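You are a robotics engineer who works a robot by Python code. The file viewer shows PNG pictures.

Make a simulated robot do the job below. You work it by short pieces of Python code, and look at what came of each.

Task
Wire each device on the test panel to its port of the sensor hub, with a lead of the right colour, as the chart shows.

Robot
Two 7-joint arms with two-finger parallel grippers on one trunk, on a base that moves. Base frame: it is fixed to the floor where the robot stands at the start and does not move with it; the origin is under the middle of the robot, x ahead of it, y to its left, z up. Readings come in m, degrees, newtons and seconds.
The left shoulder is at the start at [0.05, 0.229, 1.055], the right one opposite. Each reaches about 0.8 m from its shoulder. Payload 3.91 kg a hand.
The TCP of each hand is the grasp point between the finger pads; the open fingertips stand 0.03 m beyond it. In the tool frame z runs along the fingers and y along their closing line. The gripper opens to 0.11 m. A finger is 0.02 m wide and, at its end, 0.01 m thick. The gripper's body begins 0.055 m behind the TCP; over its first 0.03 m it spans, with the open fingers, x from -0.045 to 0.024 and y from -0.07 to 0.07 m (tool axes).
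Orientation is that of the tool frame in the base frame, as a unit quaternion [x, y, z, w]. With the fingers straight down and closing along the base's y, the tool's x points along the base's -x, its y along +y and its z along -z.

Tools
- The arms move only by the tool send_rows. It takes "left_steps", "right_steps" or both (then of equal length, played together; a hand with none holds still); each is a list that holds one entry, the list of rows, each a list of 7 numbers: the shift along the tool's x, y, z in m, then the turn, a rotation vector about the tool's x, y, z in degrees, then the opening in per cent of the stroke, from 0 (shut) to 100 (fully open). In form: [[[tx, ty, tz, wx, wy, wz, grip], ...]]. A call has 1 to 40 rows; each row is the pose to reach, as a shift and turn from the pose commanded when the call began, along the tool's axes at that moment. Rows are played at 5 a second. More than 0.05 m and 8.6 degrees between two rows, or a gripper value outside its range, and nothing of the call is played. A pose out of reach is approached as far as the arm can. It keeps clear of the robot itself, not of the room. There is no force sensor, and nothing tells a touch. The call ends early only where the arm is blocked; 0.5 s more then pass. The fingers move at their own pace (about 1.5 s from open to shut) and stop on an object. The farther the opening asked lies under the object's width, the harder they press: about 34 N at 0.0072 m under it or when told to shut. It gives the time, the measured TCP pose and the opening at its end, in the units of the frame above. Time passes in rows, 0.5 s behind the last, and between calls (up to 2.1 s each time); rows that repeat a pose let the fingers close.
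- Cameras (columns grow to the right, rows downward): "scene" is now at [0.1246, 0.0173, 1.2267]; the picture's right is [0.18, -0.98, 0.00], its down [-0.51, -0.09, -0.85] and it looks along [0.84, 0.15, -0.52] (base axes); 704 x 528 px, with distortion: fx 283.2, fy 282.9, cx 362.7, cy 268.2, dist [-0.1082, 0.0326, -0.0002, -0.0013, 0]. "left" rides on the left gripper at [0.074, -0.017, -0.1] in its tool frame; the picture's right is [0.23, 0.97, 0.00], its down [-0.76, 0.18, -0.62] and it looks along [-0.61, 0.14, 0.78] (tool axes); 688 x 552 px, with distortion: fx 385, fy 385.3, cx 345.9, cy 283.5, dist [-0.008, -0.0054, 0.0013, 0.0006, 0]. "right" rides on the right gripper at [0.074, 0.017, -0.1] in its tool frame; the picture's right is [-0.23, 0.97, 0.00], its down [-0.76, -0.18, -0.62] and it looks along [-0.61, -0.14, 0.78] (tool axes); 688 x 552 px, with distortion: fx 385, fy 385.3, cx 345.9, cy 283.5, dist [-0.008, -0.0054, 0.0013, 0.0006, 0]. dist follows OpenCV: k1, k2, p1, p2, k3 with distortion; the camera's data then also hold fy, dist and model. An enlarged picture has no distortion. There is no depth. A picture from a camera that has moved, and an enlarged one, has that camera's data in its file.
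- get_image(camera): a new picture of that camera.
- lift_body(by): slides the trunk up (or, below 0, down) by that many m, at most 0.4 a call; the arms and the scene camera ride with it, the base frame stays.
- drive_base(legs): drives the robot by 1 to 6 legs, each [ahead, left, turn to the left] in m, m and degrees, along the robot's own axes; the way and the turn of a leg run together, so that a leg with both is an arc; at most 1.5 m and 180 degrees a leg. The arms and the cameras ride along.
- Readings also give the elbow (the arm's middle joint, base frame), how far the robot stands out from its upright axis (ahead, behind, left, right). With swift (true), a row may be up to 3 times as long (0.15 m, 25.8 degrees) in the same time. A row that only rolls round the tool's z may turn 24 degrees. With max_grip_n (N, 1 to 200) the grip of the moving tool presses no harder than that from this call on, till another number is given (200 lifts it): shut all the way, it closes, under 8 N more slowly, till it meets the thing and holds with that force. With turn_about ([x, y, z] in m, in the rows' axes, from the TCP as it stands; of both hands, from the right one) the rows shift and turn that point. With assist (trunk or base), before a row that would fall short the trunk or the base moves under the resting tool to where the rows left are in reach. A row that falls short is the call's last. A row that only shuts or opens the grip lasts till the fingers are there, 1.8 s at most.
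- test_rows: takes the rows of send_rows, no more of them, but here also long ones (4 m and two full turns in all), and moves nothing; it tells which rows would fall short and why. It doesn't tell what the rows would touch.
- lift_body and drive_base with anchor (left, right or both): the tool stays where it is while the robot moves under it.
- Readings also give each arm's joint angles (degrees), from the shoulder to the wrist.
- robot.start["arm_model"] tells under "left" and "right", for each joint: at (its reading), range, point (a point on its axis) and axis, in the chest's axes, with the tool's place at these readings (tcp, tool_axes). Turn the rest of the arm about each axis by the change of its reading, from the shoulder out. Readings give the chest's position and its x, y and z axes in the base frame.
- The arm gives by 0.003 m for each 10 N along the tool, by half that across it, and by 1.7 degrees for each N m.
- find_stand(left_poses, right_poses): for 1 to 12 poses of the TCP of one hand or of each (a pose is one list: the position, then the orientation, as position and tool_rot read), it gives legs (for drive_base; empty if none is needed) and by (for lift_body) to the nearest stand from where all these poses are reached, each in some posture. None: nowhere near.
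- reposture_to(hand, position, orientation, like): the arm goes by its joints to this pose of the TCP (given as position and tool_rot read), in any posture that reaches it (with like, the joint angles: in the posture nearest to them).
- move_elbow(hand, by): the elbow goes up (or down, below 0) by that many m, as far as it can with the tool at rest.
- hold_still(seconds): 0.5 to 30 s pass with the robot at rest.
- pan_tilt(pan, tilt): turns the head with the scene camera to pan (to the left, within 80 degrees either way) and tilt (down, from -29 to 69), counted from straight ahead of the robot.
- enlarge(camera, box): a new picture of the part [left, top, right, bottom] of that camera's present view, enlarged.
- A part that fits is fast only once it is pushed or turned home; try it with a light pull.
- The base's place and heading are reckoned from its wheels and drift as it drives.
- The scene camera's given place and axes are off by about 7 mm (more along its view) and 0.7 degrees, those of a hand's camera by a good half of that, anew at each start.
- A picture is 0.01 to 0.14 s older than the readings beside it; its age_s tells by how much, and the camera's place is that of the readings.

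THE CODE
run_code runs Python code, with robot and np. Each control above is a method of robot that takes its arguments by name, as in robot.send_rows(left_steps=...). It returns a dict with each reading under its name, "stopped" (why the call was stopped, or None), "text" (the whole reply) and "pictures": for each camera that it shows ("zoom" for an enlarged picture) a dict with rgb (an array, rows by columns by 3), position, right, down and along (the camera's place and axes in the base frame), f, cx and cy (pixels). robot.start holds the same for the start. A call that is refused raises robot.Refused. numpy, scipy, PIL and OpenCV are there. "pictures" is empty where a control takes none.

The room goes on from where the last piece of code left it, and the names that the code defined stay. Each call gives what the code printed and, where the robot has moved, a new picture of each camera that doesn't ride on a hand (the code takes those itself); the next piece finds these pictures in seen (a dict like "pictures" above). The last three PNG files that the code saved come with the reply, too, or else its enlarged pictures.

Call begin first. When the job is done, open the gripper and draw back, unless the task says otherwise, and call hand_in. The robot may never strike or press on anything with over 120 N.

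Request:
begin()

```text
The code runs in /workdir/runs/start0.
t: 0.0
left_position: [0.5228, 0.2675, 1.0219]
left_tool_rot: [0.0, 1.0, -0.001, 0.0]
left_width: 0.1097
left_joint angles: [95.2, 40.8, -68.5, 77.9, 88.7, -115.2, 37.6]
left_elbow: [0.2959, 0.4166, 1.0832]
right_position: [0.3353, -0.1064, 1.0815]
right_tool_rot: [0.0, 1.0, -0.001, 0.0]
right_width: 0.1098
right_joint angles: [105.3, 31.1, -64.2, 110.9, -63.4, 115.2, -91.1]
right_elbow: [0.3131, -0.3738, 1.1339]
trunk travel left (down, up): [-0.275, 0.228]
robot x, y, heading: [0.0023, 0.0011, -0.1]
stands out: [0.571, 0.295, 0.488, 0.441]
chest position: [-0.0003, 0.0005, 1.0556]
chest axes: [[1.0, 0.0, 0.0], [0.0, 1.0, 0.0], [0.0, 0.0, 1.0]]
head pan, tilt: [10.3, 31.3]
at 0 s; pictures: scene
```

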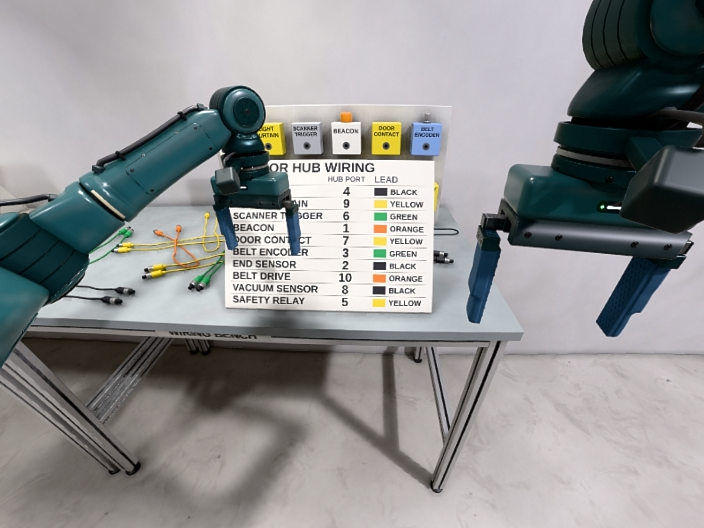

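```python
import json
print({k:v for k,v in robot.start.items() if k not in ('pictures',)})
from PIL import Image
r=robot.enlarge(camera='scene',box=[200,90,480,320])
Image.fromarray(r['pictures']['zoom']['rgb']).save('a.png')
print(r['text'])
r=robot.get_image(camera='left');Image.fromarray(r['pictures']['left']['rgb']).save('b.png')
print(r['text'], {k:v for k,v in r['pictures']['left'].items() if k!='rgb'})
r=robot.get_image(camera='right');Image.fromarray(r['pictures']['right']['rgb']).save('c.png')
```

```text
{'stopped': None, 'text': 't: 0.0\nleft_position: [0.5228, 0.2675, 1.0219]\nleft_tool_rot: [0.0, 1.0, -0.001, 0.0]\nleft_width: 0.1097\nleft_joint angles: [95.2, 40.8, -68.5, 77.9, 88.7, -115.2, 37.6]\nleft_elbow: [0.2959, 0.4166, 1.0832]\nright_position: [0.3353, -0.1064, 1.0815]\nright_tool_rot: [0.0, 1.0, -0.001, 0.0]\nright_width: 0.1098\nright_joint angles: [105.3, 31.1, -64.2, 110.9, -63.4, 115.2, -91.1]\nright_elbow: [0.3131, -0.3738, 1.1339]\ntrunk travel left (down, up): [-0.275, 0.228]\nrobot x, y, heading: [0.0023, 0.0011, -0.1]\nstands out: [0.571, 0.295, 0.488, 0.441]\nchest position: [-0.0003, 0.0005, 1.0556]\nchest axes: [[1.0, 0.0, 0.0], [0.0, 1.0, 0.0], [0.0, 0.0, 1.0]]\nhead pan, tilt: [10.3, 31.3]', 't': 0.0, 'left_position': [0.5228, 0.2675, 1.0219], 'left_tool_rot': [0.0, 1.0, -0.001, 0.0], 'left_width': 0.1097, 'left_joint angles': [95.2, 40.8, -68.5, 77.9, 88.7, -115.2, 37.6], 'left_elbow': [0.2959, 0.4166, 1.0832], 'right_position': [0.3353, -0.1064, 1.0815], 'right_tool_rot': [0.0, 1.0, -0.001, 0.0], 'right_width': 0.1098, 'right_joint angles': [105.3, 31.1, -64.2, 110.9, -63.4, 115.2, -91.1], 'right_elbow': [0.3131, -0.3738, 1.1339], 'trunk travel left (down, up)': [-0.275, 0.228], 'robot x, y, heading': [0.0023, 0.0011, -0.1], 'stands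 out': [0.571, 0.295, 0.488, 0.441], 'chest position': [-0.0003, 0.0005, 1.0556], 'chest axes': [[1.0, 0.0, 0.0], [0.0, 1.0, 0.0], [0.0, 0.0, 1.0]], 'head pan, tilt': [10.3, 31.3], 'arm_model': {'left': {'at': [95.18, 40.8, -68.48, 77.93, 88.69, -115.17, 37.61], 'range': [[-66.0, 170.0], [-23.0, 147.0], [-147.0, 147.0], [2.0, 144.0], [-164.0, 164.0], [-115.0, 115.0], [-172.0, 172.0]], 'point': [[0.05, 0.1646, 0.0], [0.05, 0.229, 0.0], [0.1201, 0.2898, 0.0064], [0.2952, 0.4175, 0.0296], [0.3764, 0.3802, 0.07], [0.5227, 0.2676, 0.1567], [0.5227, 0.2676, 0.1017]], 'axis': [[0.0, -1.0, 0.0], [-0.0903, 0.0, 0.9959], [-0.7539, -0.6534, -0.0684], [0.3227, -0.2777, -0.9049], [-0.7172, 0.5521, -0.4252], [-0.6101, -0.7924, 0.0003], [0.0002, 0.0002, 1.0]], 'slides': [False, False, False, False, False, False, False], 'tcp': [0.5226, 0.2675, -0.0333], 'tool_axes': [[-1.0, -0.0002, 0.0002], [-0.0002, 1.0, -0.0002], [-0.0002, -0.0002, -1.0]]}, 'right': {'at': [105.26, 31.07, -64.24, 110.92, -63.45, 115.16, -91.07], 'range': [[-66.0, 170.0], [-23.0, 147.0], [-147.0, 147.0], [2.0, 144.0], [-164.0, 164.0], [-115.0, 115.0], [-172.0, 172.0]], 'point': [[0.05, -0.1646, 0.0], [0.05, -0.229, 0.0], [0.1268, -0.277, 0.021], [0.3128, -0.3736, 0.0807], [0.3323, -0.2909, 0.1296], [0.3357, -0.1063, 0.2164], [0.3357, -0.1063, 0.1614]], 'axis': [[0.0, -1.0, 0.0], [0.2632, 0.0, -0.9648], [0.8263, -0.5162, 0.2254], [-0.4534, -0.3723, 0.8098], [0.017, 0.9048, 0.4255], [-0.9998, 0.0185, 0.0006], [-0.0006, 0.0003, -1.0]], 'slides': [False, False, False, False, False, False, False], 'tcp': [0.3356, -0.1062, 0.0264], 'tool_axes': [[-1.0, -0.0003, 0.0006], [-0.0003, 1.0, 0.0003], [-0.0006, 0.0003, -1.0]]}}}
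2.14 times; it has an f, cx and cy of its own
taken {'position': array([0.4496, 0.2513, 1.1208]), 'right': array([-0.2268,  0.9739,  0.0018]), 'down': array([0.7612, 0.1762, 0.6242]), 'along': array([ 0.6076,  0.143 , -0.7813]), 'f': 385.0, 'cx': 345.9, 'cy': 283.5, 'fy': 385.3, 'dist': array([-0.008 , -0.0054,  0.0013,  0.0006,  0.    ]), 'model': 'radial', 'age_s': 0.016}
at 0 s; pictures: a.png, b.png, c.png
```

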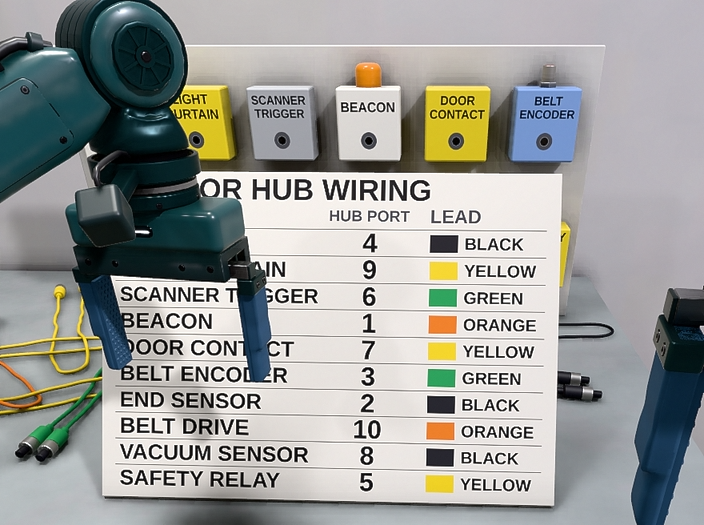

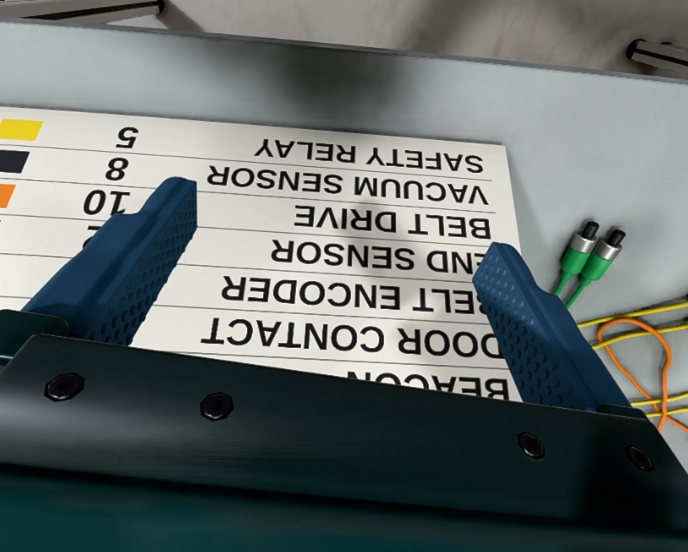

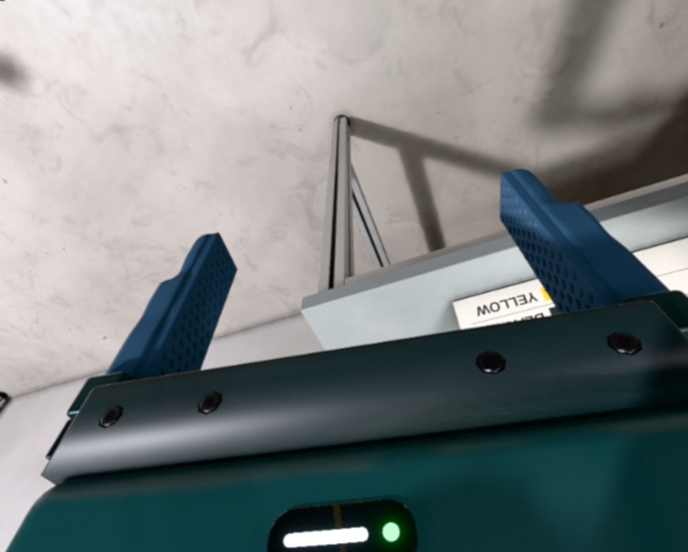

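```python
from scipy.spatial.transform import Rotation as Rot
import cv2
def save(p,n): Image.fromarray(p['rgb']).save(n)
def pic(cam,n=None):
    p=robot.get_image(camera=cam)['pictures'][cam]
    if n: save(p,n)
    return p
def zoom(cam,box,n=None):
    p=robot.enlarge(camera=cam,box=[int(b) for b in box])['pictures']['zoom']
    if n: save(p,n)
    return p
def meta(p): return {k:v for k,v in p.items() if k!='rgb'}
S0=pic('scene');L0=pic('left');R0=pic('right')
r=robot.lift_body(by=0.22);print(r['text'])
r=robot.pan_tilt(pan=45,tilt=30);S1=pic('scene','a.png')
r=robot.pan_tilt(pan=-35,tilt=30);S2=pic('scene','b.png')
r=robot.pan_tilt(pan=12,tilt=35);S3=pic('scene')
```

```text
t: 3.5
left_position: [0.5235, 0.2676, 1.2408]
left_tool_rot: [0.0, 1.0, -0.001, 0.0]
left_width: 0.1097
left_joint angles: [95.6, 40.8, -68.9, 77.8, 89.0, -115.1, 37.6]
left_elbow: [0.2973, 0.4182, 1.3029]
right_position: [0.3361, -0.1066, 1.302]
right_tool_rot: [0.0, 1.0, -0.001, -0.001]
right_width: 0.1098
right_joint angles: [105.6, 31.1, -64.4, 110.7, -63.3, 115.1, -91.2]
right_elbow: [0.3132, -0.3737, 1.3552]
trunk travel left (down, up): [-0.495, 0.008]
robot x, y, heading: [0.0023, 0.0011, -0.1]
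stands out: [0.571, 0.295, 0.488, 0.441]
chest position: [0.0003, -0.0001, 1.2728]
chest axes: [[1.0, 0.0, -0.0001], [0.0, 1.0, 0.0], [0.0001, 0.0, 1.0]]
head pan, tilt: [10.3, 31.3]
at 8 s; pictures: scene, a.png, b.png
```

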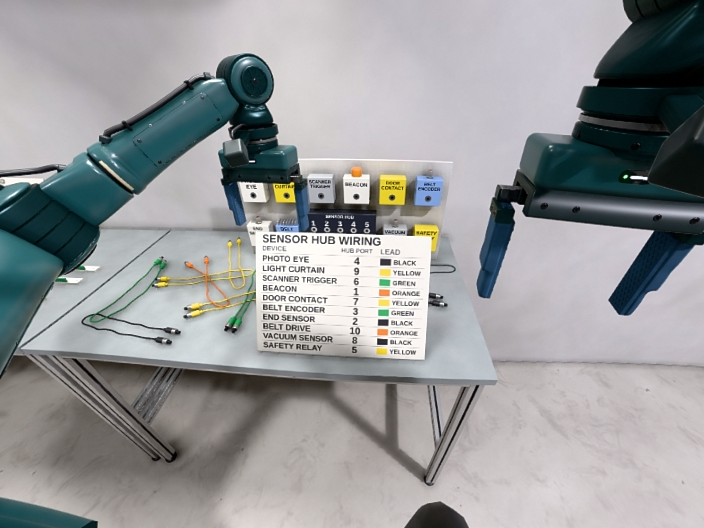

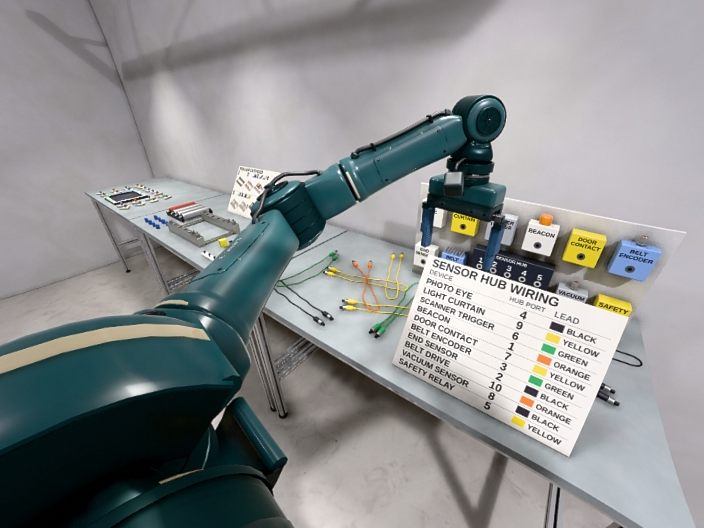

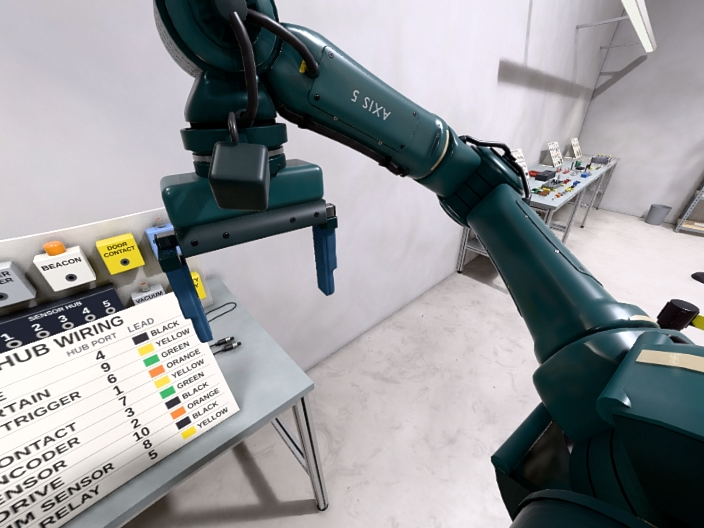

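```python
Z1=zoom('scene',[225,150,465,330],'a.png')
Z2=zoom('scene',[70,215,290,380],'b.png')
Z3=zoom('scene',[380,220,520,325],'c.png')
print(meta(S3))
```

```text
{'position': array([0.122 , 0.0195, 1.4387]), 'right': array([ 0.2057, -0.9786,  0.    ]), 'down': array([-0.5616, -0.118 , -0.8189]), 'along': array([ 0.8014,  0.1684, -0.5739]), 'f': 283.2, 'cx': 362.7, 'cy': 268.2, 'fy': 282.9, 'dist': array([-0.1082,  0.0326, -0.0002, -0.0013,  0.    ]), 'model': 'radial', 'age_s': 0.027}
at 8 s; pictures: a.png, b.png, c.png
```

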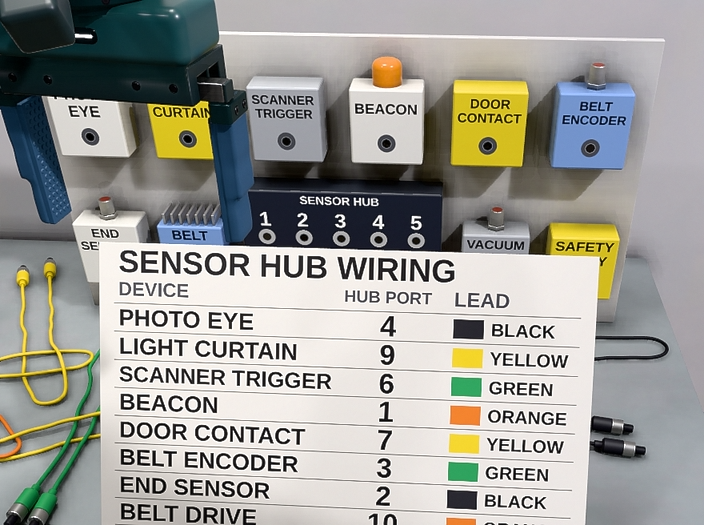

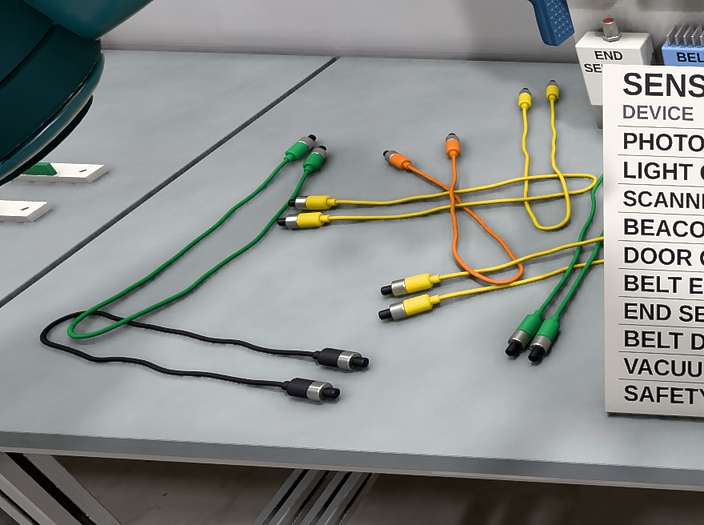

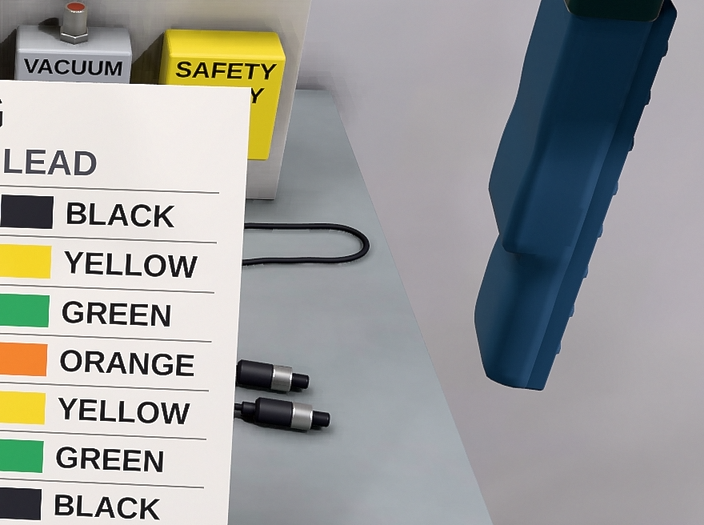

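```python
def Kd(p):
    K=np.array([[p['f'],0,p['cx']],[0,p.get('fy',p['f']),p['cy']],[0,0,1.]])
    d=np.array(p.get('dist',np.zeros(5)),float)
    return K,d
def Rc(p):
    M=np.array([p['right'],p['down'],p['along']],float).T
    U,_,V=np.linalg.svd(M); return U@V
def ray(p,uv):
    K,d=Kd(p)
    x=cv2.undistortPointsIter(np.array([[uv]],float),K,d,None,None,(cv2.TERM_CRITERIA_COUNT|cv2.TERM_CRITERIA_EPS,50,1e-10))[0,0]
    v=Rc(p)@np.array([x[0],x[1],1.]); return np.array(p['position'],float),v/np.linalg.norm(v)
def proj(p,X):
    K,d=Kd(p); X=np.atleast_2d(np.array(X,float))
    Xc=(X-p['position'])@Rc(p)
    u=cv2.projectPoints(Xc.reshape(-1,1,3),np.zeros(3),np.zeros(3),K,d)[0][:,0]
    return u if len(u)>1 else u[0]
def tri(*obs):
    A=np.zeros((3,3));b=np.zeros(3)
    rs=[ray(p,uv) for p,uv in obs]
    for o,v in rs:
        M=np.eye(3)-np.outer(v,v);A+=M;b+=M@o
    X=np.linalg.solve(A,b)
    return X,[round(float(np.linalg.norm(np.cross(X-o,v))),4) for o,v in rs]
def onz(p,uv,z):
    o,v=ray(p,uv);return o+v*(z-o[2])/v[2]
def onplane(p,uv,P0,n):
    o,v=ray(p,uv);return o+v*np.dot(np.array(P0)-o,n)/np.dot(v,n)
np.set_printoptions(precision=4,suppress=True,linewidth=160)
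for n,a,b in [('chartTR',(435,160),(431,236.5)),('chartBR',(432,312),(424,360)),('chartBL',(225,307),(258,351)),('panelTR',(452,106),(453,162)),('beacon',(346.5,146),(356.5,198.5)),('encoder',(426,146),(428,200)),('tableFR',(523,332),(497,379))]:
    print(n,tri((S0,a),(S3,b)))
```

```text
chartTR (array([ 0.7164, -0.0185,  1.1259]), [0.0015, 0.0015])
chartBR (array([ 0.5729, -0.0403,  0.863 ]), [0.001, 0.001])
chartBL (array([0.5106, 0.3732, 0.8642]), [0.0014, 0.0014])
panelTR (array([ 1.036 , -0.0708,  1.2212]), [0.0003, 0.0003])
beacon (array([0.9346, 0.2097, 1.1168]), [0.0001, 0.0001])
encoder (array([ 0.9625, -0.0072,  1.1201]), [0.0, 0.0])
tableFR (array([ 0.5603, -0.2186,  0.8472]), [0.0013, 0.0013])
at 8 s; pictures: none, as the robot has not moved
```

```python
ST={}
def upd(r):
    for k,v in r.items():
        if k not in('pictures','text'): ST[k]=v
    return r
upd(robot.start); upd(robot.hold_still(seconds=0.5))
def pose(h): return np.array(ST[h+'_position'],float),Rot.from_quat(ST[h+'_tool_rot'])
def brief(h=None):
    for hh in ([h] if h else ['left','right']):
        p,R=pose(hh);print(hh,p,'z',R.as_matrix()[:,2].round(3),'y',R.as_matrix()[:,1].round(3),'w',ST[hh+'_width'],'q',ST[hh+'_joint angles'],'elb',ST[hh+'_elbow'])
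    print('t',ST['t'],'stopped',ST.get('stopped'),'chest',ST['chest position'],'base',ST['robot x, y, heading'])
brief()
print(robot.test_rows(left_steps=[[[-0.2,0,0,0,0,0,100]]]))
print([a for a in dir(robot) if not a.startswith('_')])
```

```text
left [0.5236 0.2677 1.2416] z [ 0.    -0.002 -1.   ] y [ 0.     1.    -0.002] w 0.1097 q [95.6, 40.7, -68.9, 77.8, 89.0, -115.1, 37.6] elb [0.2941, 0.4168, 1.3037]
right [ 0.3358 -0.1063  1.3015] z [ 0.    -0.002 -1.   ] y [ 0.     1.    -0.002] w 0.1098 q [105.6, 31.0, -64.4, 110.7, -63.2, 115.2, -91.2] elb [0.3132, -0.3743, 1.3567]
t 8.8 stopped None chest [0.0001, -0.0001, 1.2729] base [0.0023, 0.0011, -0.1]
{'stopped': None, 'text': 'left hand would fall short: row 1 (row 1: the arm is stretched; short by 0.084 m and 0.0 degrees; no clear posture reaches the last pose from here; it does with the base 0.2 m ahead and 0.0 to the left; with assist the robot looks for a place from which the rows are in reach)', 'left hand would fall short': 'row 1 (row 1: the arm is stretched; short by 0.084 m and 0.0 degrees; no clear posture reaches the last pose from here; it does with the base 0.2 m ahead and 0.0 to the left; with assist the robot looks for a place from which the rows are in reach)', 'pictures': {}}
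['Refused', 'start']
at 9 s; pictures: scene
```

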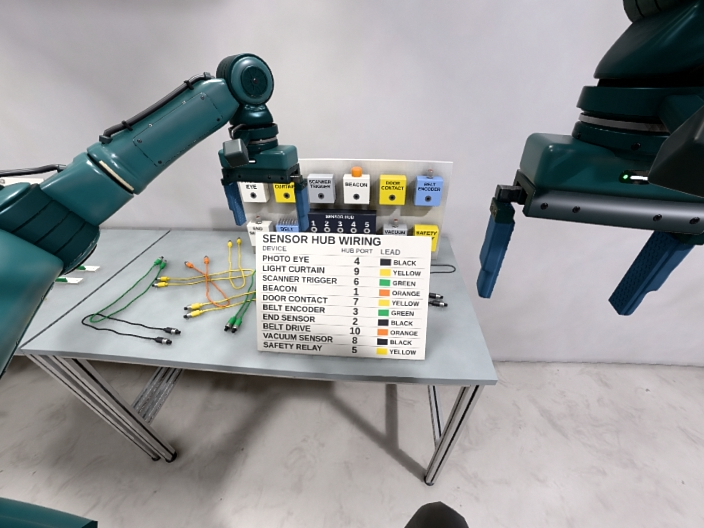

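```python
upd(robot.pan_tilt(pan=10,tilt=69));S4=pic('scene','a.png')
upd(robot.pan_tilt(pan=-60,tilt=69));S5=pic('scene','b.png')
upd(robot.pan_tilt(pan=12,tilt=35))
```

```text
at 14 s; pictures: scene, a.png, b.png
```

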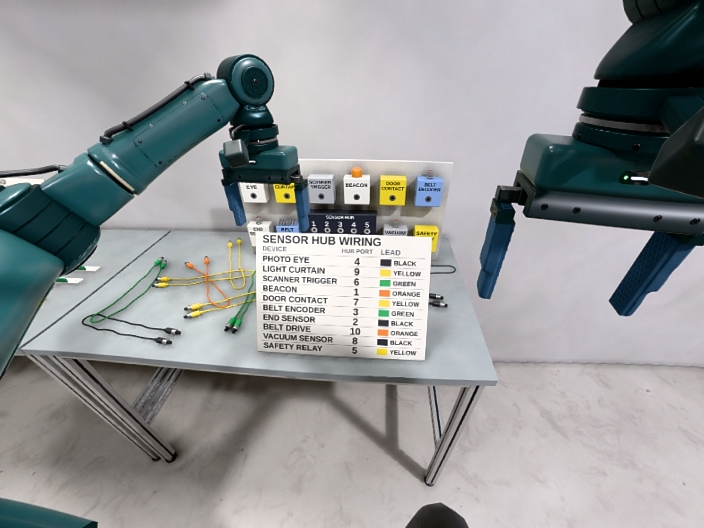

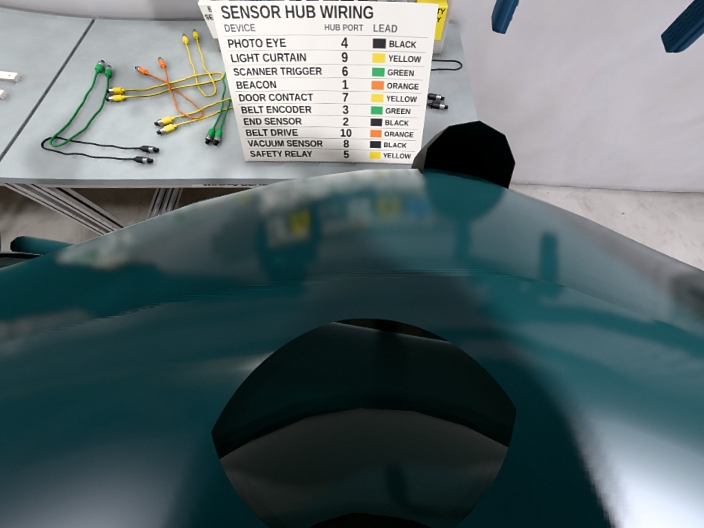

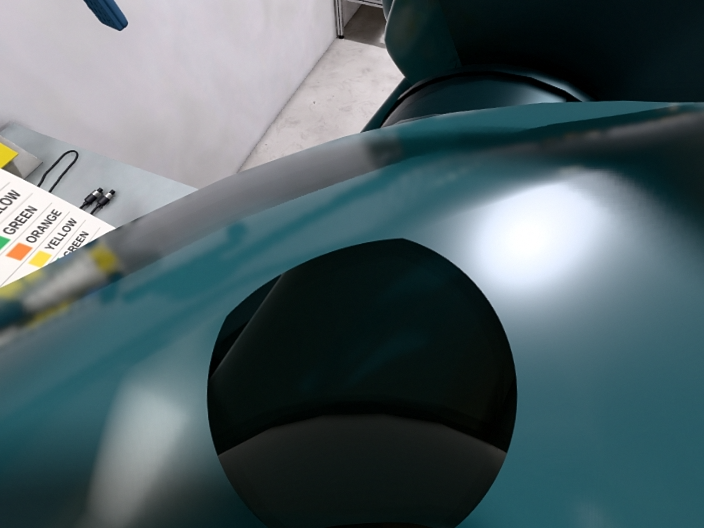

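```python
GRIP={'left':100.,'right':100.}
def mkrows(h,wps,step=0.035,ang=7.5,start=None):
    """wps: list of (pos,Rot,grip|None)"""
    p0,R0_=pose(h) if start is None else start
    out=[];p,R=p0,R0_;g=GRIP[h]
    for w in wps:
        p1=np.array(w[0],float) if w[0] is not None else p; R1=w[1] if w[1] is not None else R
        g1=w[2] if len(w)>2 and w[2] is not None else g
        st=w[3] if len(w)>3 else step
        rv=(R.inv()*R1).as_rotvec()
        n=max(1,int(np.ceil(np.linalg.norm(p1-p)/st)),int(np.ceil(np.degrees(np.linalg.norm(rv))/ang)))
        for i in range(1,n+1):
            s=i/n; out.append((p+(p1-p)*s,R*Rot.from_rotvec(rv*s),g+(g1-g)*s))
        p,R,g=p1,R1,g1
    return out
def rel(h,seq):
    p0,R0_=pose(h)
    return [[*map(float,R0_.inv().apply(p-p0)),*map(float,np.degrees((R0_.inv()*R).as_rotvec())),float(np.clip(g,0,100))] for p,R,g in seq]
def play(h,seq,**kw):
    r=None
    for i in range(0,len(seq),40):
        ch=seq[i:i+40]
        r=upd(robot.send_rows(**{h+'_steps':[rel(h,ch)]},**kw)); GRIP[h]=ch[-1][2]
        if r['stopped'] or 'short' in r['text']:
            print('!!',r['stopped'],[l for l in r['text'].split('\n') if 'short' in l or 'block' in l]);return False
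    return True
def go(h,p=None,R=None,g=None,step=0.035,ang=7.5,**kw):
    return play(h,mkrows(h,[(p,R,g)],step,ang),**kw)
def path(h,wps,step=0.035,ang=7.5,**kw): return play(h,mkrows(h,wps,step,ang),**kw)
def test(h,wps):
    seq=mkrows(h,wps,0.1,20)
    return robot.test_rows(**{h+'_steps':[rel(h,seq)]})['text']
def Rdown(yaw=0,pitch=0,roll=0):
    # fingers down; pitch>0 leans fingers toward heading yaw; camera is on the side opposite to the heading
    return Rot.from_euler('z',yaw,degrees=True)*Rot.from_euler('x',roll,degrees=True)*Rot.from_euler('y',-pitch,degrees=True)*Rot.from_quat([0,1,0,0])
print(Rdown(0,30).as_matrix())
print(test('right',[(None,Rdown(90)),(None,Rdown(170))]))
print(test('right',[(None,Rdown(-90)),(None,Rdown(-170))]))
```

```text
[[-0.866  0.     0.5  ]
 [ 0.     1.     0.   ]
 [-0.5    0.    -0.866]]
right hand would fall short: row 5, 6, 7, 8, 9, 10 (row 5: joint 6, 7 at its end (1 is at the shoulder); short by 0.002 m and 8.0 degrees; another posture of the arm reaches the last pose; with assist the robot looks for a place from which the rows are in reach)
every row is in reach
at 14 s; pictures: scene
```

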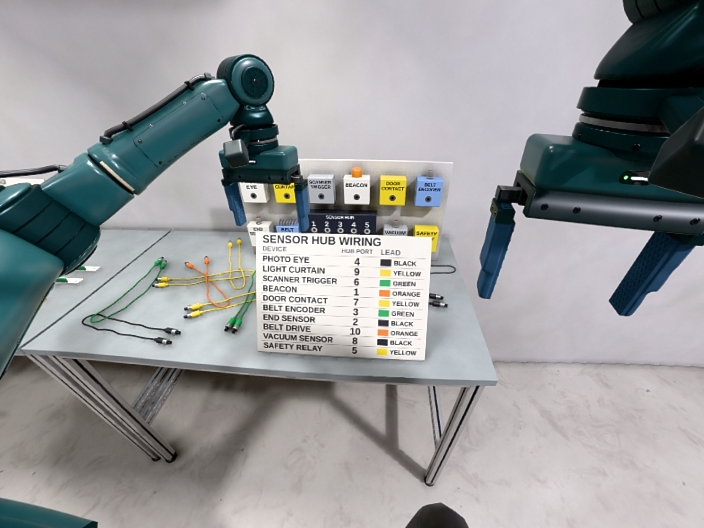

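```python
path('right',[([0.36,-0.12,1.25],Rdown(-90)),([0.40,-0.14,1.2],Rdown(-170))])
brief('right');Rb=pic('right','a.png')
path('right',[(None,Rdown(-90)),([0.36,-0.2,1.30],Rdown(0))]);brief('right')
```

```text
right [ 0.4004 -0.1396  1.2003] z [-0.002  0.004 -1.   ] y [ 0.167 -0.986 -0.004] w 0.1098 q [124.5, 38.5, -109.5, 110.7, -63.9, 83.9, 56.5] elb [0.2635, -0.4094, 1.4121]
t 19.0 stopped None chest [0.0002, -0.0001, 1.275] base [0.0023, 0.0011, -0.1]
right [ 0.3601 -0.2008  1.3003] z [ 0.004 -0.002 -1.   ] y [-0.006  1.    -0.002] w 0.1098 q [122.0, 50.0, -86.7, 111.4, -59.9, 107.4, -113.7] elb [0.2324, -0.4528, 1.3887]
t 24.1 stopped None chest [0.0004, 0.0001, 1.2757] base [0.0023, 0.0011, -0.1]
at 24 s; pictures: scene, a.png
```

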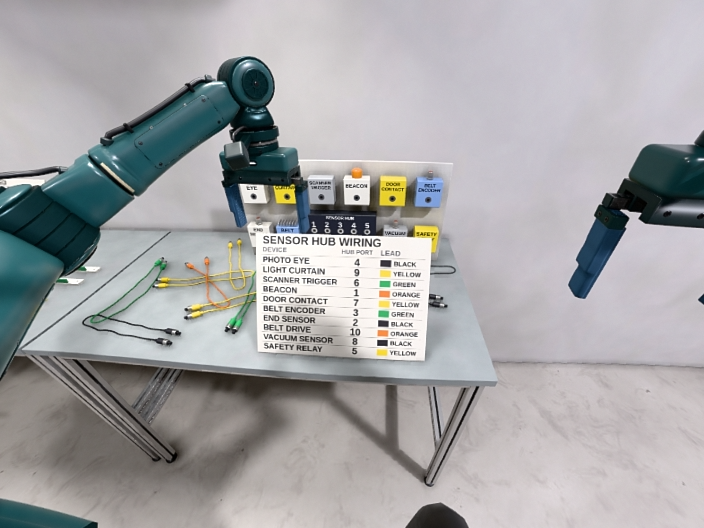

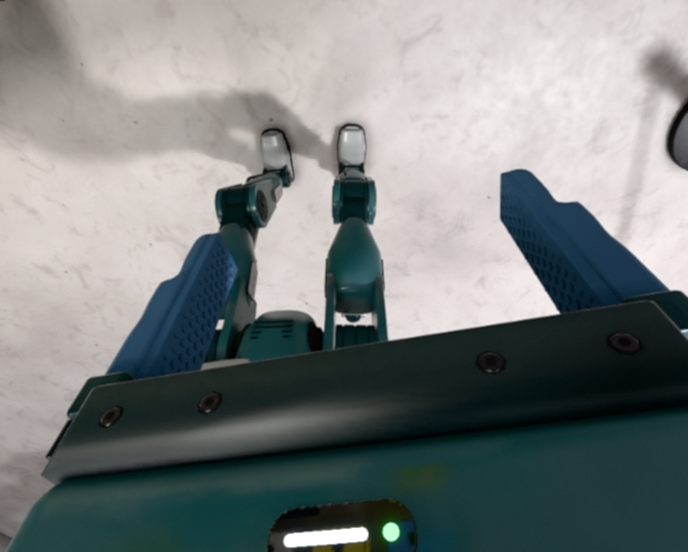

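```python
print(onz(Rb,(352,125),0),onz(Rb,(273,129),0),onz(Rb,(350,185),0.45), onz(Rb,(280,312),0.8))
# bench front edge
for uv in [(497,379),(300,367),(100,355),(25,349)]: print(onz(S3,uv,0.86))
go('left',[0.42,0.30,1.32],Rdown(0));brief('left')
r=upd(robot.drive_base(legs=[[0.17,0.16,8.7]]));print(r['text'])
upd(robot.pan_tilt(pan=5,tilt=35))
```

```text
[ 0.0979 -0.1359  0.    ] [0.1014 0.1239 0.    ] [ 0.0928 -0.1271  0.45  ] [0.0189 0.003  0.8   ]
[ 0.5514 -0.2124  0.86  ]
[0.4935 0.2515 0.86  ]
[0.4008 0.7796 0.86  ]
[0.3715 0.9995 0.86  ]
left [0.4191 0.3006 1.32  ] z [ 0.002 -0.002 -1.   ] y [ 0.     1.    -0.002] w 0.1097 q [121.4, 55.8, -88.3, 94.7, 111.3, -115.3, 44.0] elb [0.212, 0.4704, 1.376]
t 25.4 stopped None chest [0.0003, 0.0002, 1.2754] base [0.0023, 0.0011, -0.1]
t: 27.5
left_position: [0.5238, 0.5343, 1.3205]
left_tool_rot: [-0.078, 0.997, 0.0, 0.0]
left_width: 0.1097
left_joint angles: [121.3, 55.7, -88.2, 94.6, 111.4, -115.5, 44.1]
left_elbow: [0.2954, 0.6749, 1.3755]
right_position: [0.5431, 0.0303, 1.2996]
right_tool_rot: [-0.078, 0.997, -0.001, 0.003]
right_width: 0.1098
right_joint angles: [122.0, 49.8, -86.7, 111.3, -59.8, 107.5, -113.4]
right_elbow: [0.455, -0.2391, 1.391]
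trunk travel left (down, up): [-0.495, 0.008]
robot x, y, heading: [0.1529, 0.1702, 8.9]
stands out: [0.466, 0.295, 0.536, 0.515]
chest position: [0.1554, 0.1729, 1.275]
chest axes: [[0.9881, 0.1537, 0.0009], [-0.1537, 0.9881, 0.0007], [-0.0008, -0.0008, 1.0]]
head pan, tilt: [11.9, 34.9]
at 29 s; pictures: scene
```

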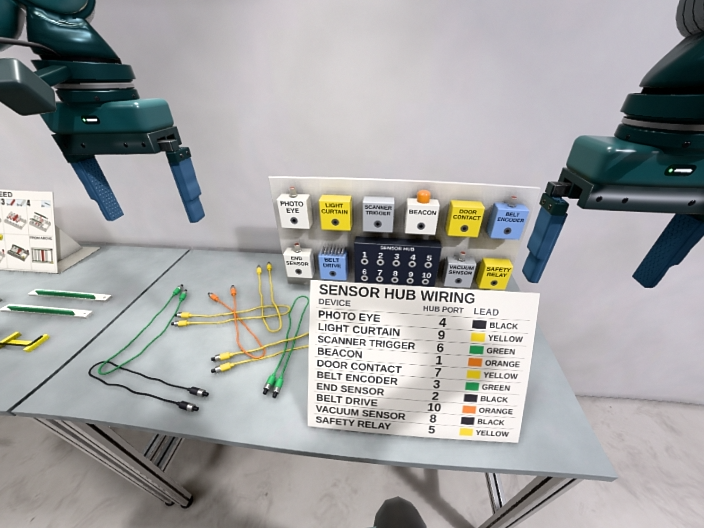

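```python
S6=pic('scene')
YAW=8.6
RW=Rot.from_euler('z',YAW,degrees=True)
def W(a,b=None,z=None):
    v=np.array(a if b is None else [a,b,z],float); return RW.apply(v)
def Wi(p): return RW.inv().apply(np.array(p,float))
def RD(yaw=0,pitch=0,roll=0): return Rdown(YAW+yaw,pitch,roll)
r=upd(robot.drive_base(legs=[[0.11,0.0,0]]));print(r['stopped'],ST['robot x, y, heading'])
print(Wi(pose('left')[0]),Wi(pose('right')[0]))
print(test('left',[(W(0.80,0.27,1.2),RD(0,10))]))
print(test('right',[(W(0.80,-0.03,1.2),RD(0,10))]))
```

```text
None [0.2613, 0.1927, 8.7]
[0.7061 0.4526 1.3199] [ 0.6495 -0.05    1.2993]
every row is in reach
every row is in reach
at 30 s; pictures: scene
```

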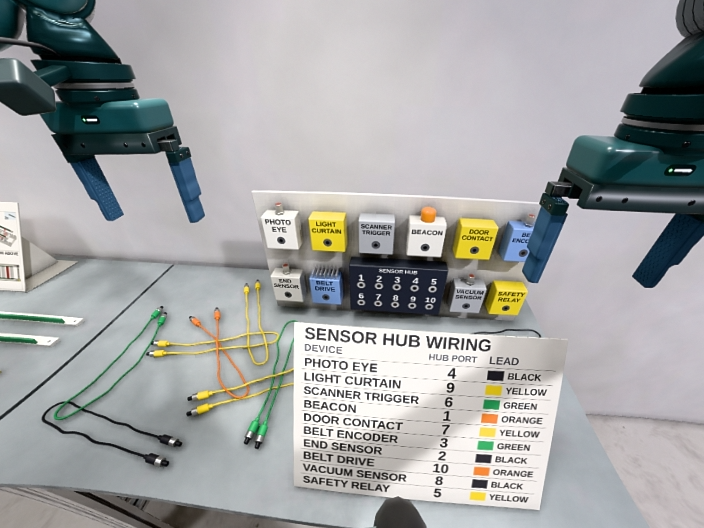

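```python
S7=pic('scene')
Z=zoom('scene',[245,180,555,345],'c.png')
go('left',W(0.84,0.27,1.24),RD(0,-12));brief('left')
L1=pic('left','a.png')
go('right',W(0.84,-0.03,1.24),RD(0,-12));brief('right')
R1=pic('right','b.png')
```

```text
left [0.7883 0.391  1.241 ] z [-0.205 -0.035 -0.978] y [-0.149  0.989 -0.004] w 0.1097 q [109.4, 12.9, -98.6, 49.6, 114.7, -108.5, 38.0] elb [0.5566, 0.5191, 1.3733]
t 32.0 stopped None chest [0.2632, 0.19, 1.2741] base [0.2617, 0.1927, 8.7]
right [0.8342 0.0962 1.2418] z [-0.211 -0.032 -0.977] y [-0.149  0.989 -0.   ] w 0.1098 q [108.5, 21.2, -96.7, 53.6, -69.1, 110.6, -145.1] elb [0.642, -0.0783, 1.3689]
t 33.7 stopped None chest [0.2633, 0.1893, 1.2768] base [0.2617, 0.1927, 8.7]
at 34 s; pictures: scene, c.png, a.png, b.png
```

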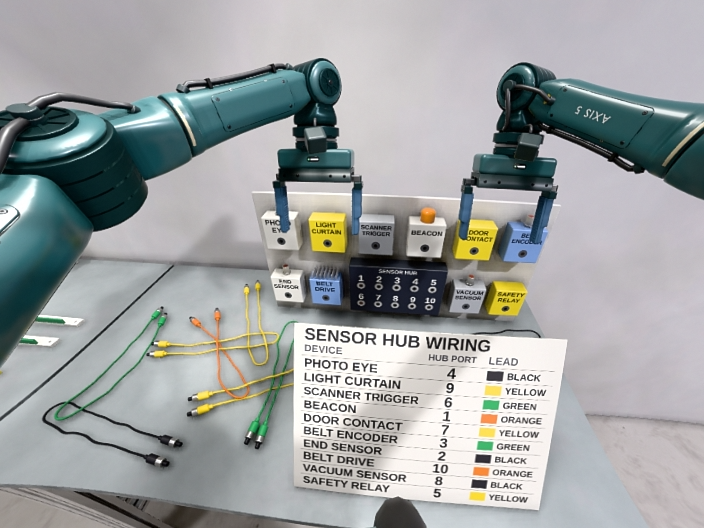

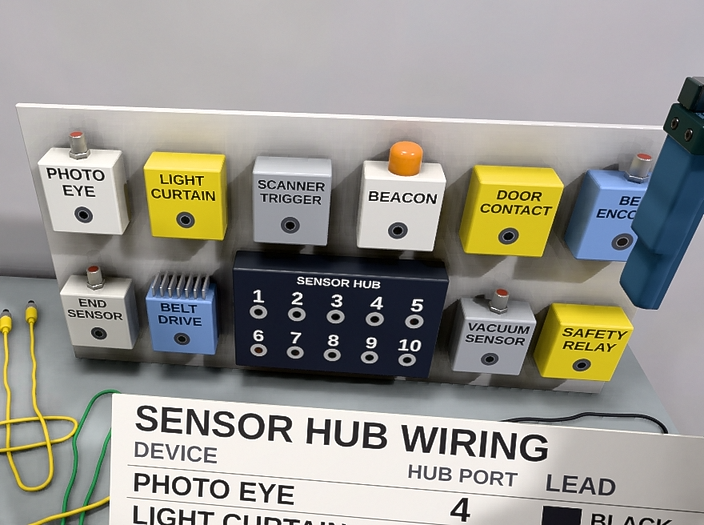

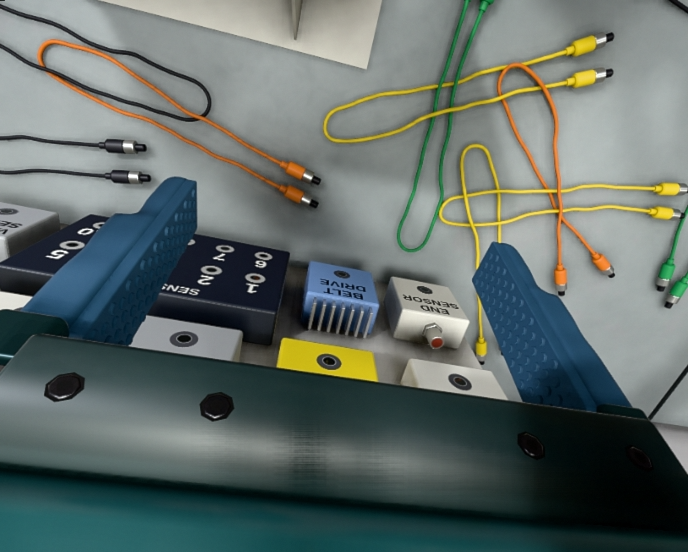

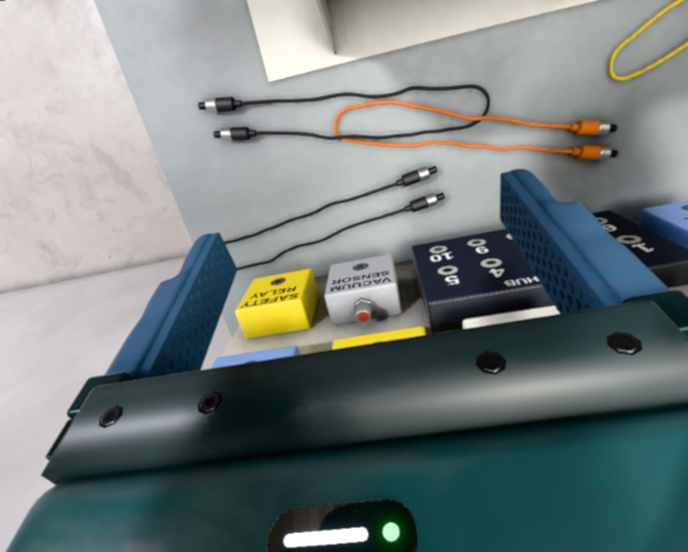

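```python
for n,a,b in [('p1',(253,278),(361.5,285)),('p6',(263,256),(361.5,303)),('belt',(342,274),(325,297)),('end',(424,290),(287.5,295)),('curt',(328,361),(327,245))]:
    X,e=tri((L1,a),(S7,b));print(n,Wi(X),e)
go('right',W(0.70,-0.12,1.30),RD(0,0))
go('left',W(0.84,0.22,1.20),RD(0,25));brief('left')
L2=pic('left','a.png')
```

```text
p1 [0.9743 0.2131 0.993 ] [0.0013, 0.0013]
p6 [0.976  0.2138 0.9299] [0.0017, 0.0017]
belt [0.9711 0.3092 0.9483] [0.0003, 0.0003]
end [0.9734 0.4127 0.9448] [0.0004, 0.0004]
curt [0.9778 0.2936 1.1046] [0.0003, 0.0003]
left [0.8    0.3422 1.1988] z [ 0.416  0.064 -0.907] y [-0.146  0.989  0.003] w 0.1097 q [114.1, 21.9, -105.5, 89.1, 89.3, -74.1, 67.0] elb [0.5279, 0.5626, 1.3891]
t 37.0 stopped None chest [0.2618, 0.1895, 1.2768] base [0.2617, 0.1928, 8.7]
at 37 s; pictures: scene, a.png
```

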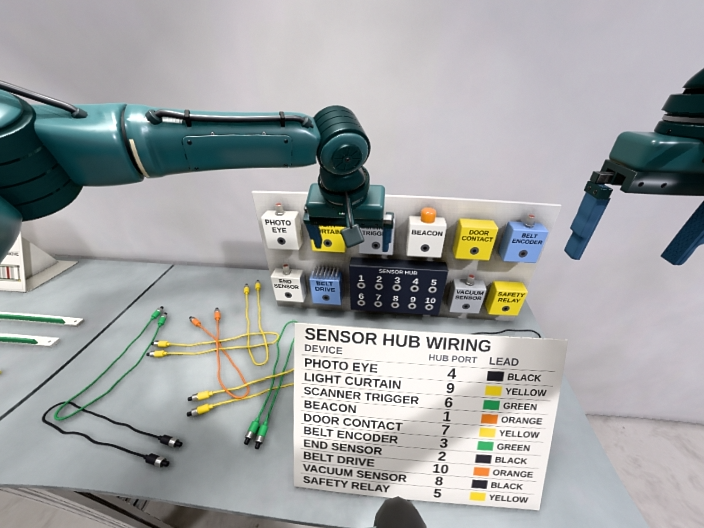

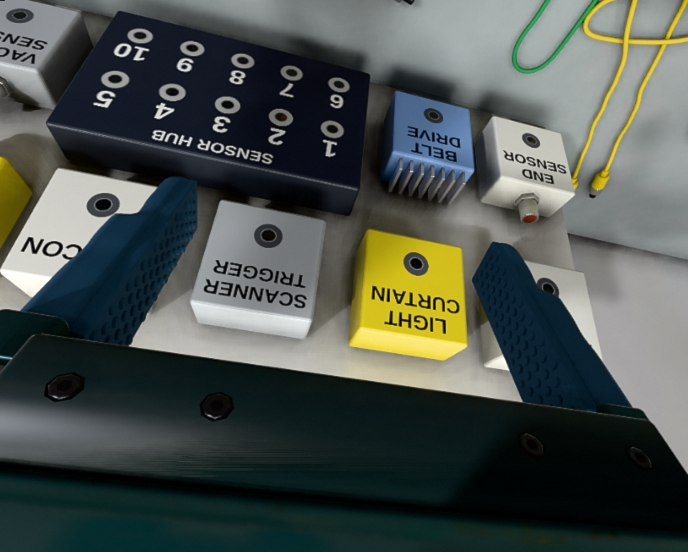

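```python
Z=zoom('left',[205,45,365,165],'a.png')
go('left',W(0.80,0.45,1.05),RD(0,-15));brief('left')
L3=pic('left','b.png')
```

```text
left [0.7232 0.564  1.0504] z [-0.255 -0.041 -0.966] y [-0.149  0.989 -0.003] w 0.1097 q [97.8, 41.3, -111.8, 71.9, 108.2, -89.5, 26.9] elb [0.4885, 0.6498, 1.2975]
t 39.0 stopped None chest [0.2617, 0.1893, 1.2764] base [0.2617, 0.1928, 8.7]
at 39 s; pictures: scene, a.png, b.png
```

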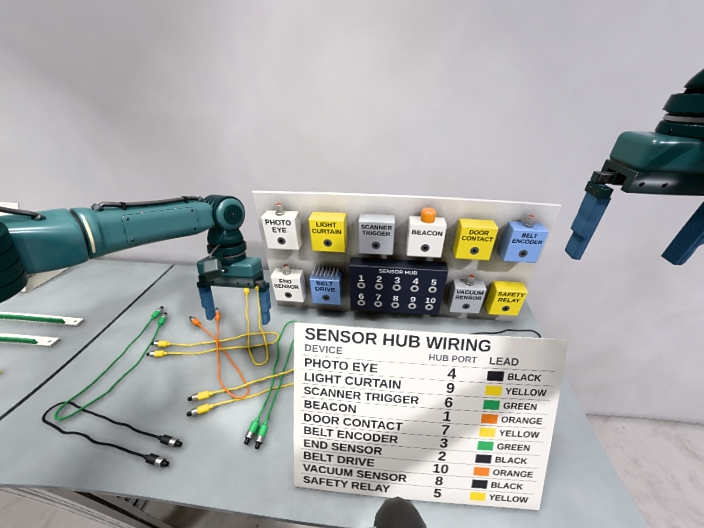

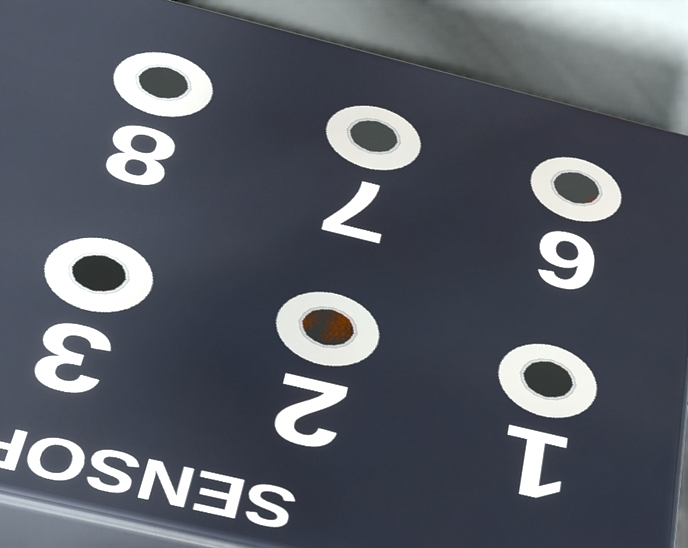

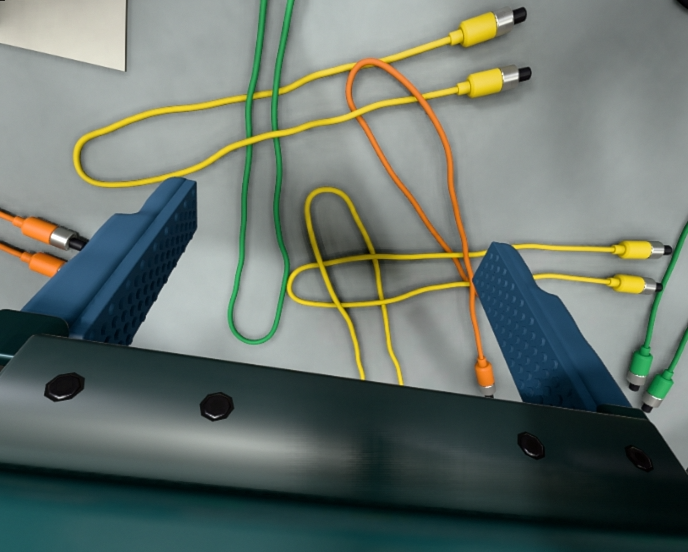

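```python
Za=zoom('left',[430,0,560,110],'a.png')
go('left',W(0.74,0.58,1.0),RD(0,-15));brief('left')
L4=pic('left','b.png')
for uv in [(526,14),(450,39),(531,73),(457,89)]: print(Wi(onz(L3,uv,0.868)), proj(L4,onz(L3,uv,0.868)))
```

```text
left [0.6443 0.6836 1.0006] z [-0.258 -0.035 -0.966] y [-0.148  0.989  0.004] w 0.1097 q [96.6, 59.0, -117.6, 76.9, 102.5, -84.1, 14.4] elb [0.4121, 0.7027, 1.2853]
t 40.4 stopped None chest [0.2631, 0.1906, 1.2742] base [0.2617, 0.1928, 8.7]
[0.6628 0.5516 0.868 ] [312.7884  49.9474]
[0.6886 0.506  0.868 ] [224.4596  80.2031]
[0.6948 0.5691 0.868 ] [331.6256 118.3035]
[0.7165 0.5207 0.868 ] [244.6677 137.4912]
at 40 s; pictures: scene, a.png, b.png
```

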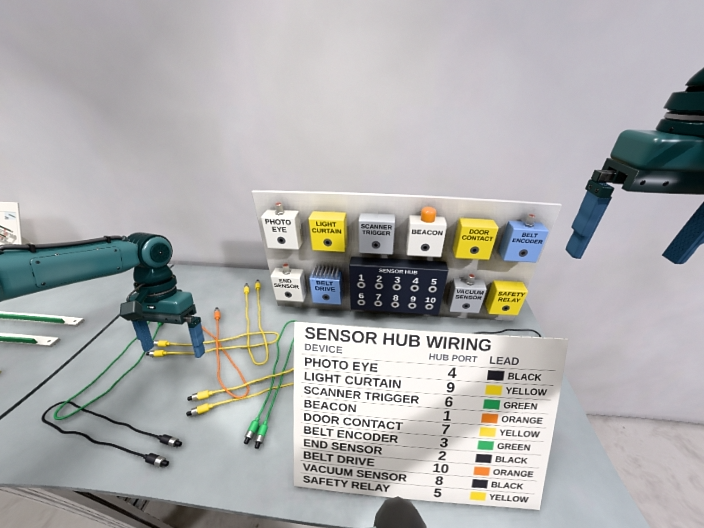

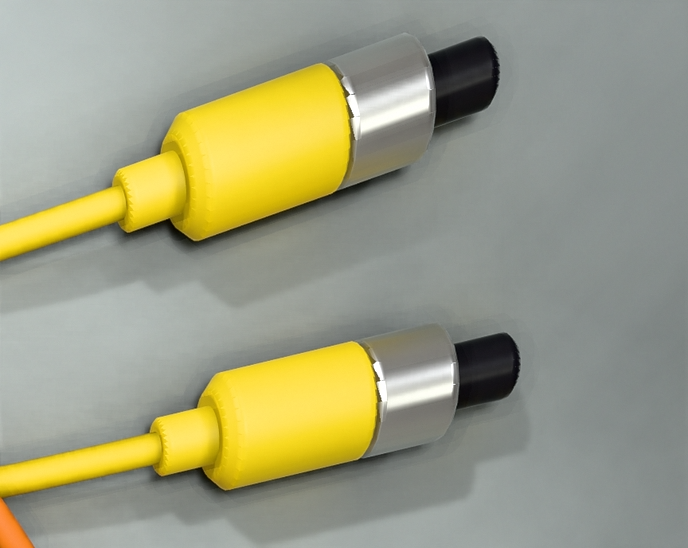

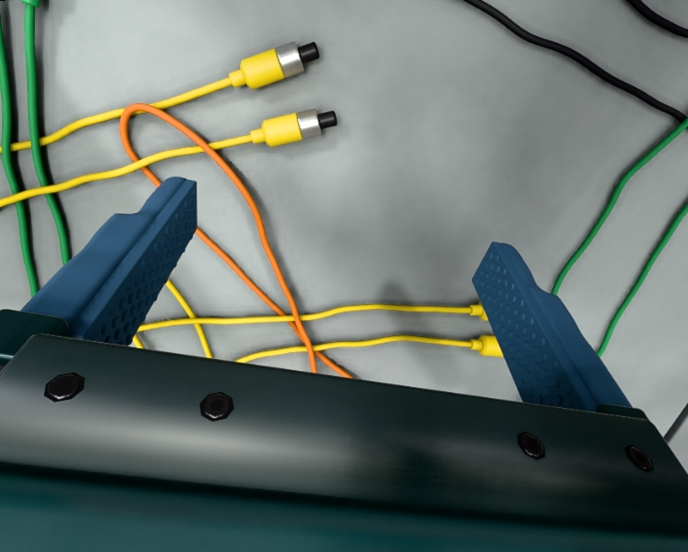

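```python
for a,b in [((526,14),(318,50)),((450,39),(230,80)),((531,73),(336,118)),((457,89),(251,137))]:
    X,e=tri((L3,a),(L4,b));print(Wi(X),e)
AM=robot.start['arm_model']
def chest():
    return np.array(ST['chest position'],float),np.array(ST['chest axes'],float).T
def fk(h,q,ch=None):
    m=AM[h];cp,cR=chest() if ch is None else ch
    R=np.eye(3);t=np.zeros(3);pts=[];axs=[]
    for i in range(7):
        p=np.array(m['point'][i]);ax=np.array(m['axis'][i]);ax=ax/np.linalg.norm(ax)
        pts.append(R@p+t);axs.append(R@ax)
        th=np.radians(q[i]-m['at'][i]);Kx=np.array([[0,-ax[2],ax[1]],[ax[2],0,-ax[0]],[-ax[1],ax[0],0]])
        Ri=np.eye(3)+np.sin(th)*Kx+(1-np.cos(th))*Kx@Kx
        t=R@(p-Ri@p)+t;R=R@Ri
    tcp=R@np.array(m['tcp'])+t;Rt=R@np.array(m['tool_axes']).T
    return cp+cR@tcp,cR@Rt,cp+np.array(pts)@cR.T,np.array(axs)@cR.T
for h in ('left','right'):
    p,R,pts,_=fk(h,ST[h+'_joint angles']);print(p-pose(h)[0],np.degrees((Rot.from_matrix(R).inv()*pose(h)[1]).magnitude()),pts[3]-ST[h+'_elbow'],np.linalg.norm(pts[3]-pts[1]),np.linalg.norm(pts[5]-pts[3]),np.linalg.norm(p-pts[5]))
# chart corners
for n,ob in [('TL',[(S3,(255,232)),(S6,(311,280)),(S7,(294,323))]),('TR',[(S0,(435,160)),(S3,(431,236.5)),(S6,(539,294)),(S7,(567,339))]),('BL',[(S0,(225,307)),(S3,(258,351)),(S6,(308,426)),(S7,(294,486))]),('BR',[(S0,(432,312)),(S3,(424,360)),(S6,(518,442)),(S7,(540,508))])]:
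    X,e=tri(*ob);print(n,Wi(X),e)
X,e=tri((L1,(366,68)),(L3,(125,70)));print('foot',Wi(X),e, Wi(onz(R1,(270,81),X[2])))
```

```text
[0.6611 0.5541 0.8619] [0.0002, 0.0002]
[0.6875 0.5076 0.8619] [0.0002, 0.0002]
[0.6939 0.5717 0.8625] [0.0002, 0.0002]
[0.7158 0.5231 0.8605] [0.0003, 0.0003]
[-0.0004  0.0017 -0.0011] 0.11310135782064966 [-0.0019  0.0024 -0.0002] 0.31068585027298684 0.3006271971056103 0.18999979684518087
[ 0.0006  0.0015 -0.0017] 0.17845747457713595 [ 0.0006 -0.0011 -0.0014] 0.31061155803892454 0.3006409717071749 0.19000004037103513
TL [0.7006 0.2883 1.13  ] [0.0022, 0.0015, 0.0007]
TR [ 0.7052 -0.1248  1.1251] [0.0022, 0.0013, 0.0013, 0.0013]
BL [0.562  0.292  0.8637] [0.0027, 0.0002, 0.0014, 0.0012]
BR [ 0.5622 -0.1268  0.8619] [0.0006, 0.002, 0.0003, 0.0017]
foot [0.755  0.2921 0.8577] [0.0001, 0.0001] [ 0.7518 -0.1191  0.8577]
at 40 s; pictures: none, as the robot has not moved
```

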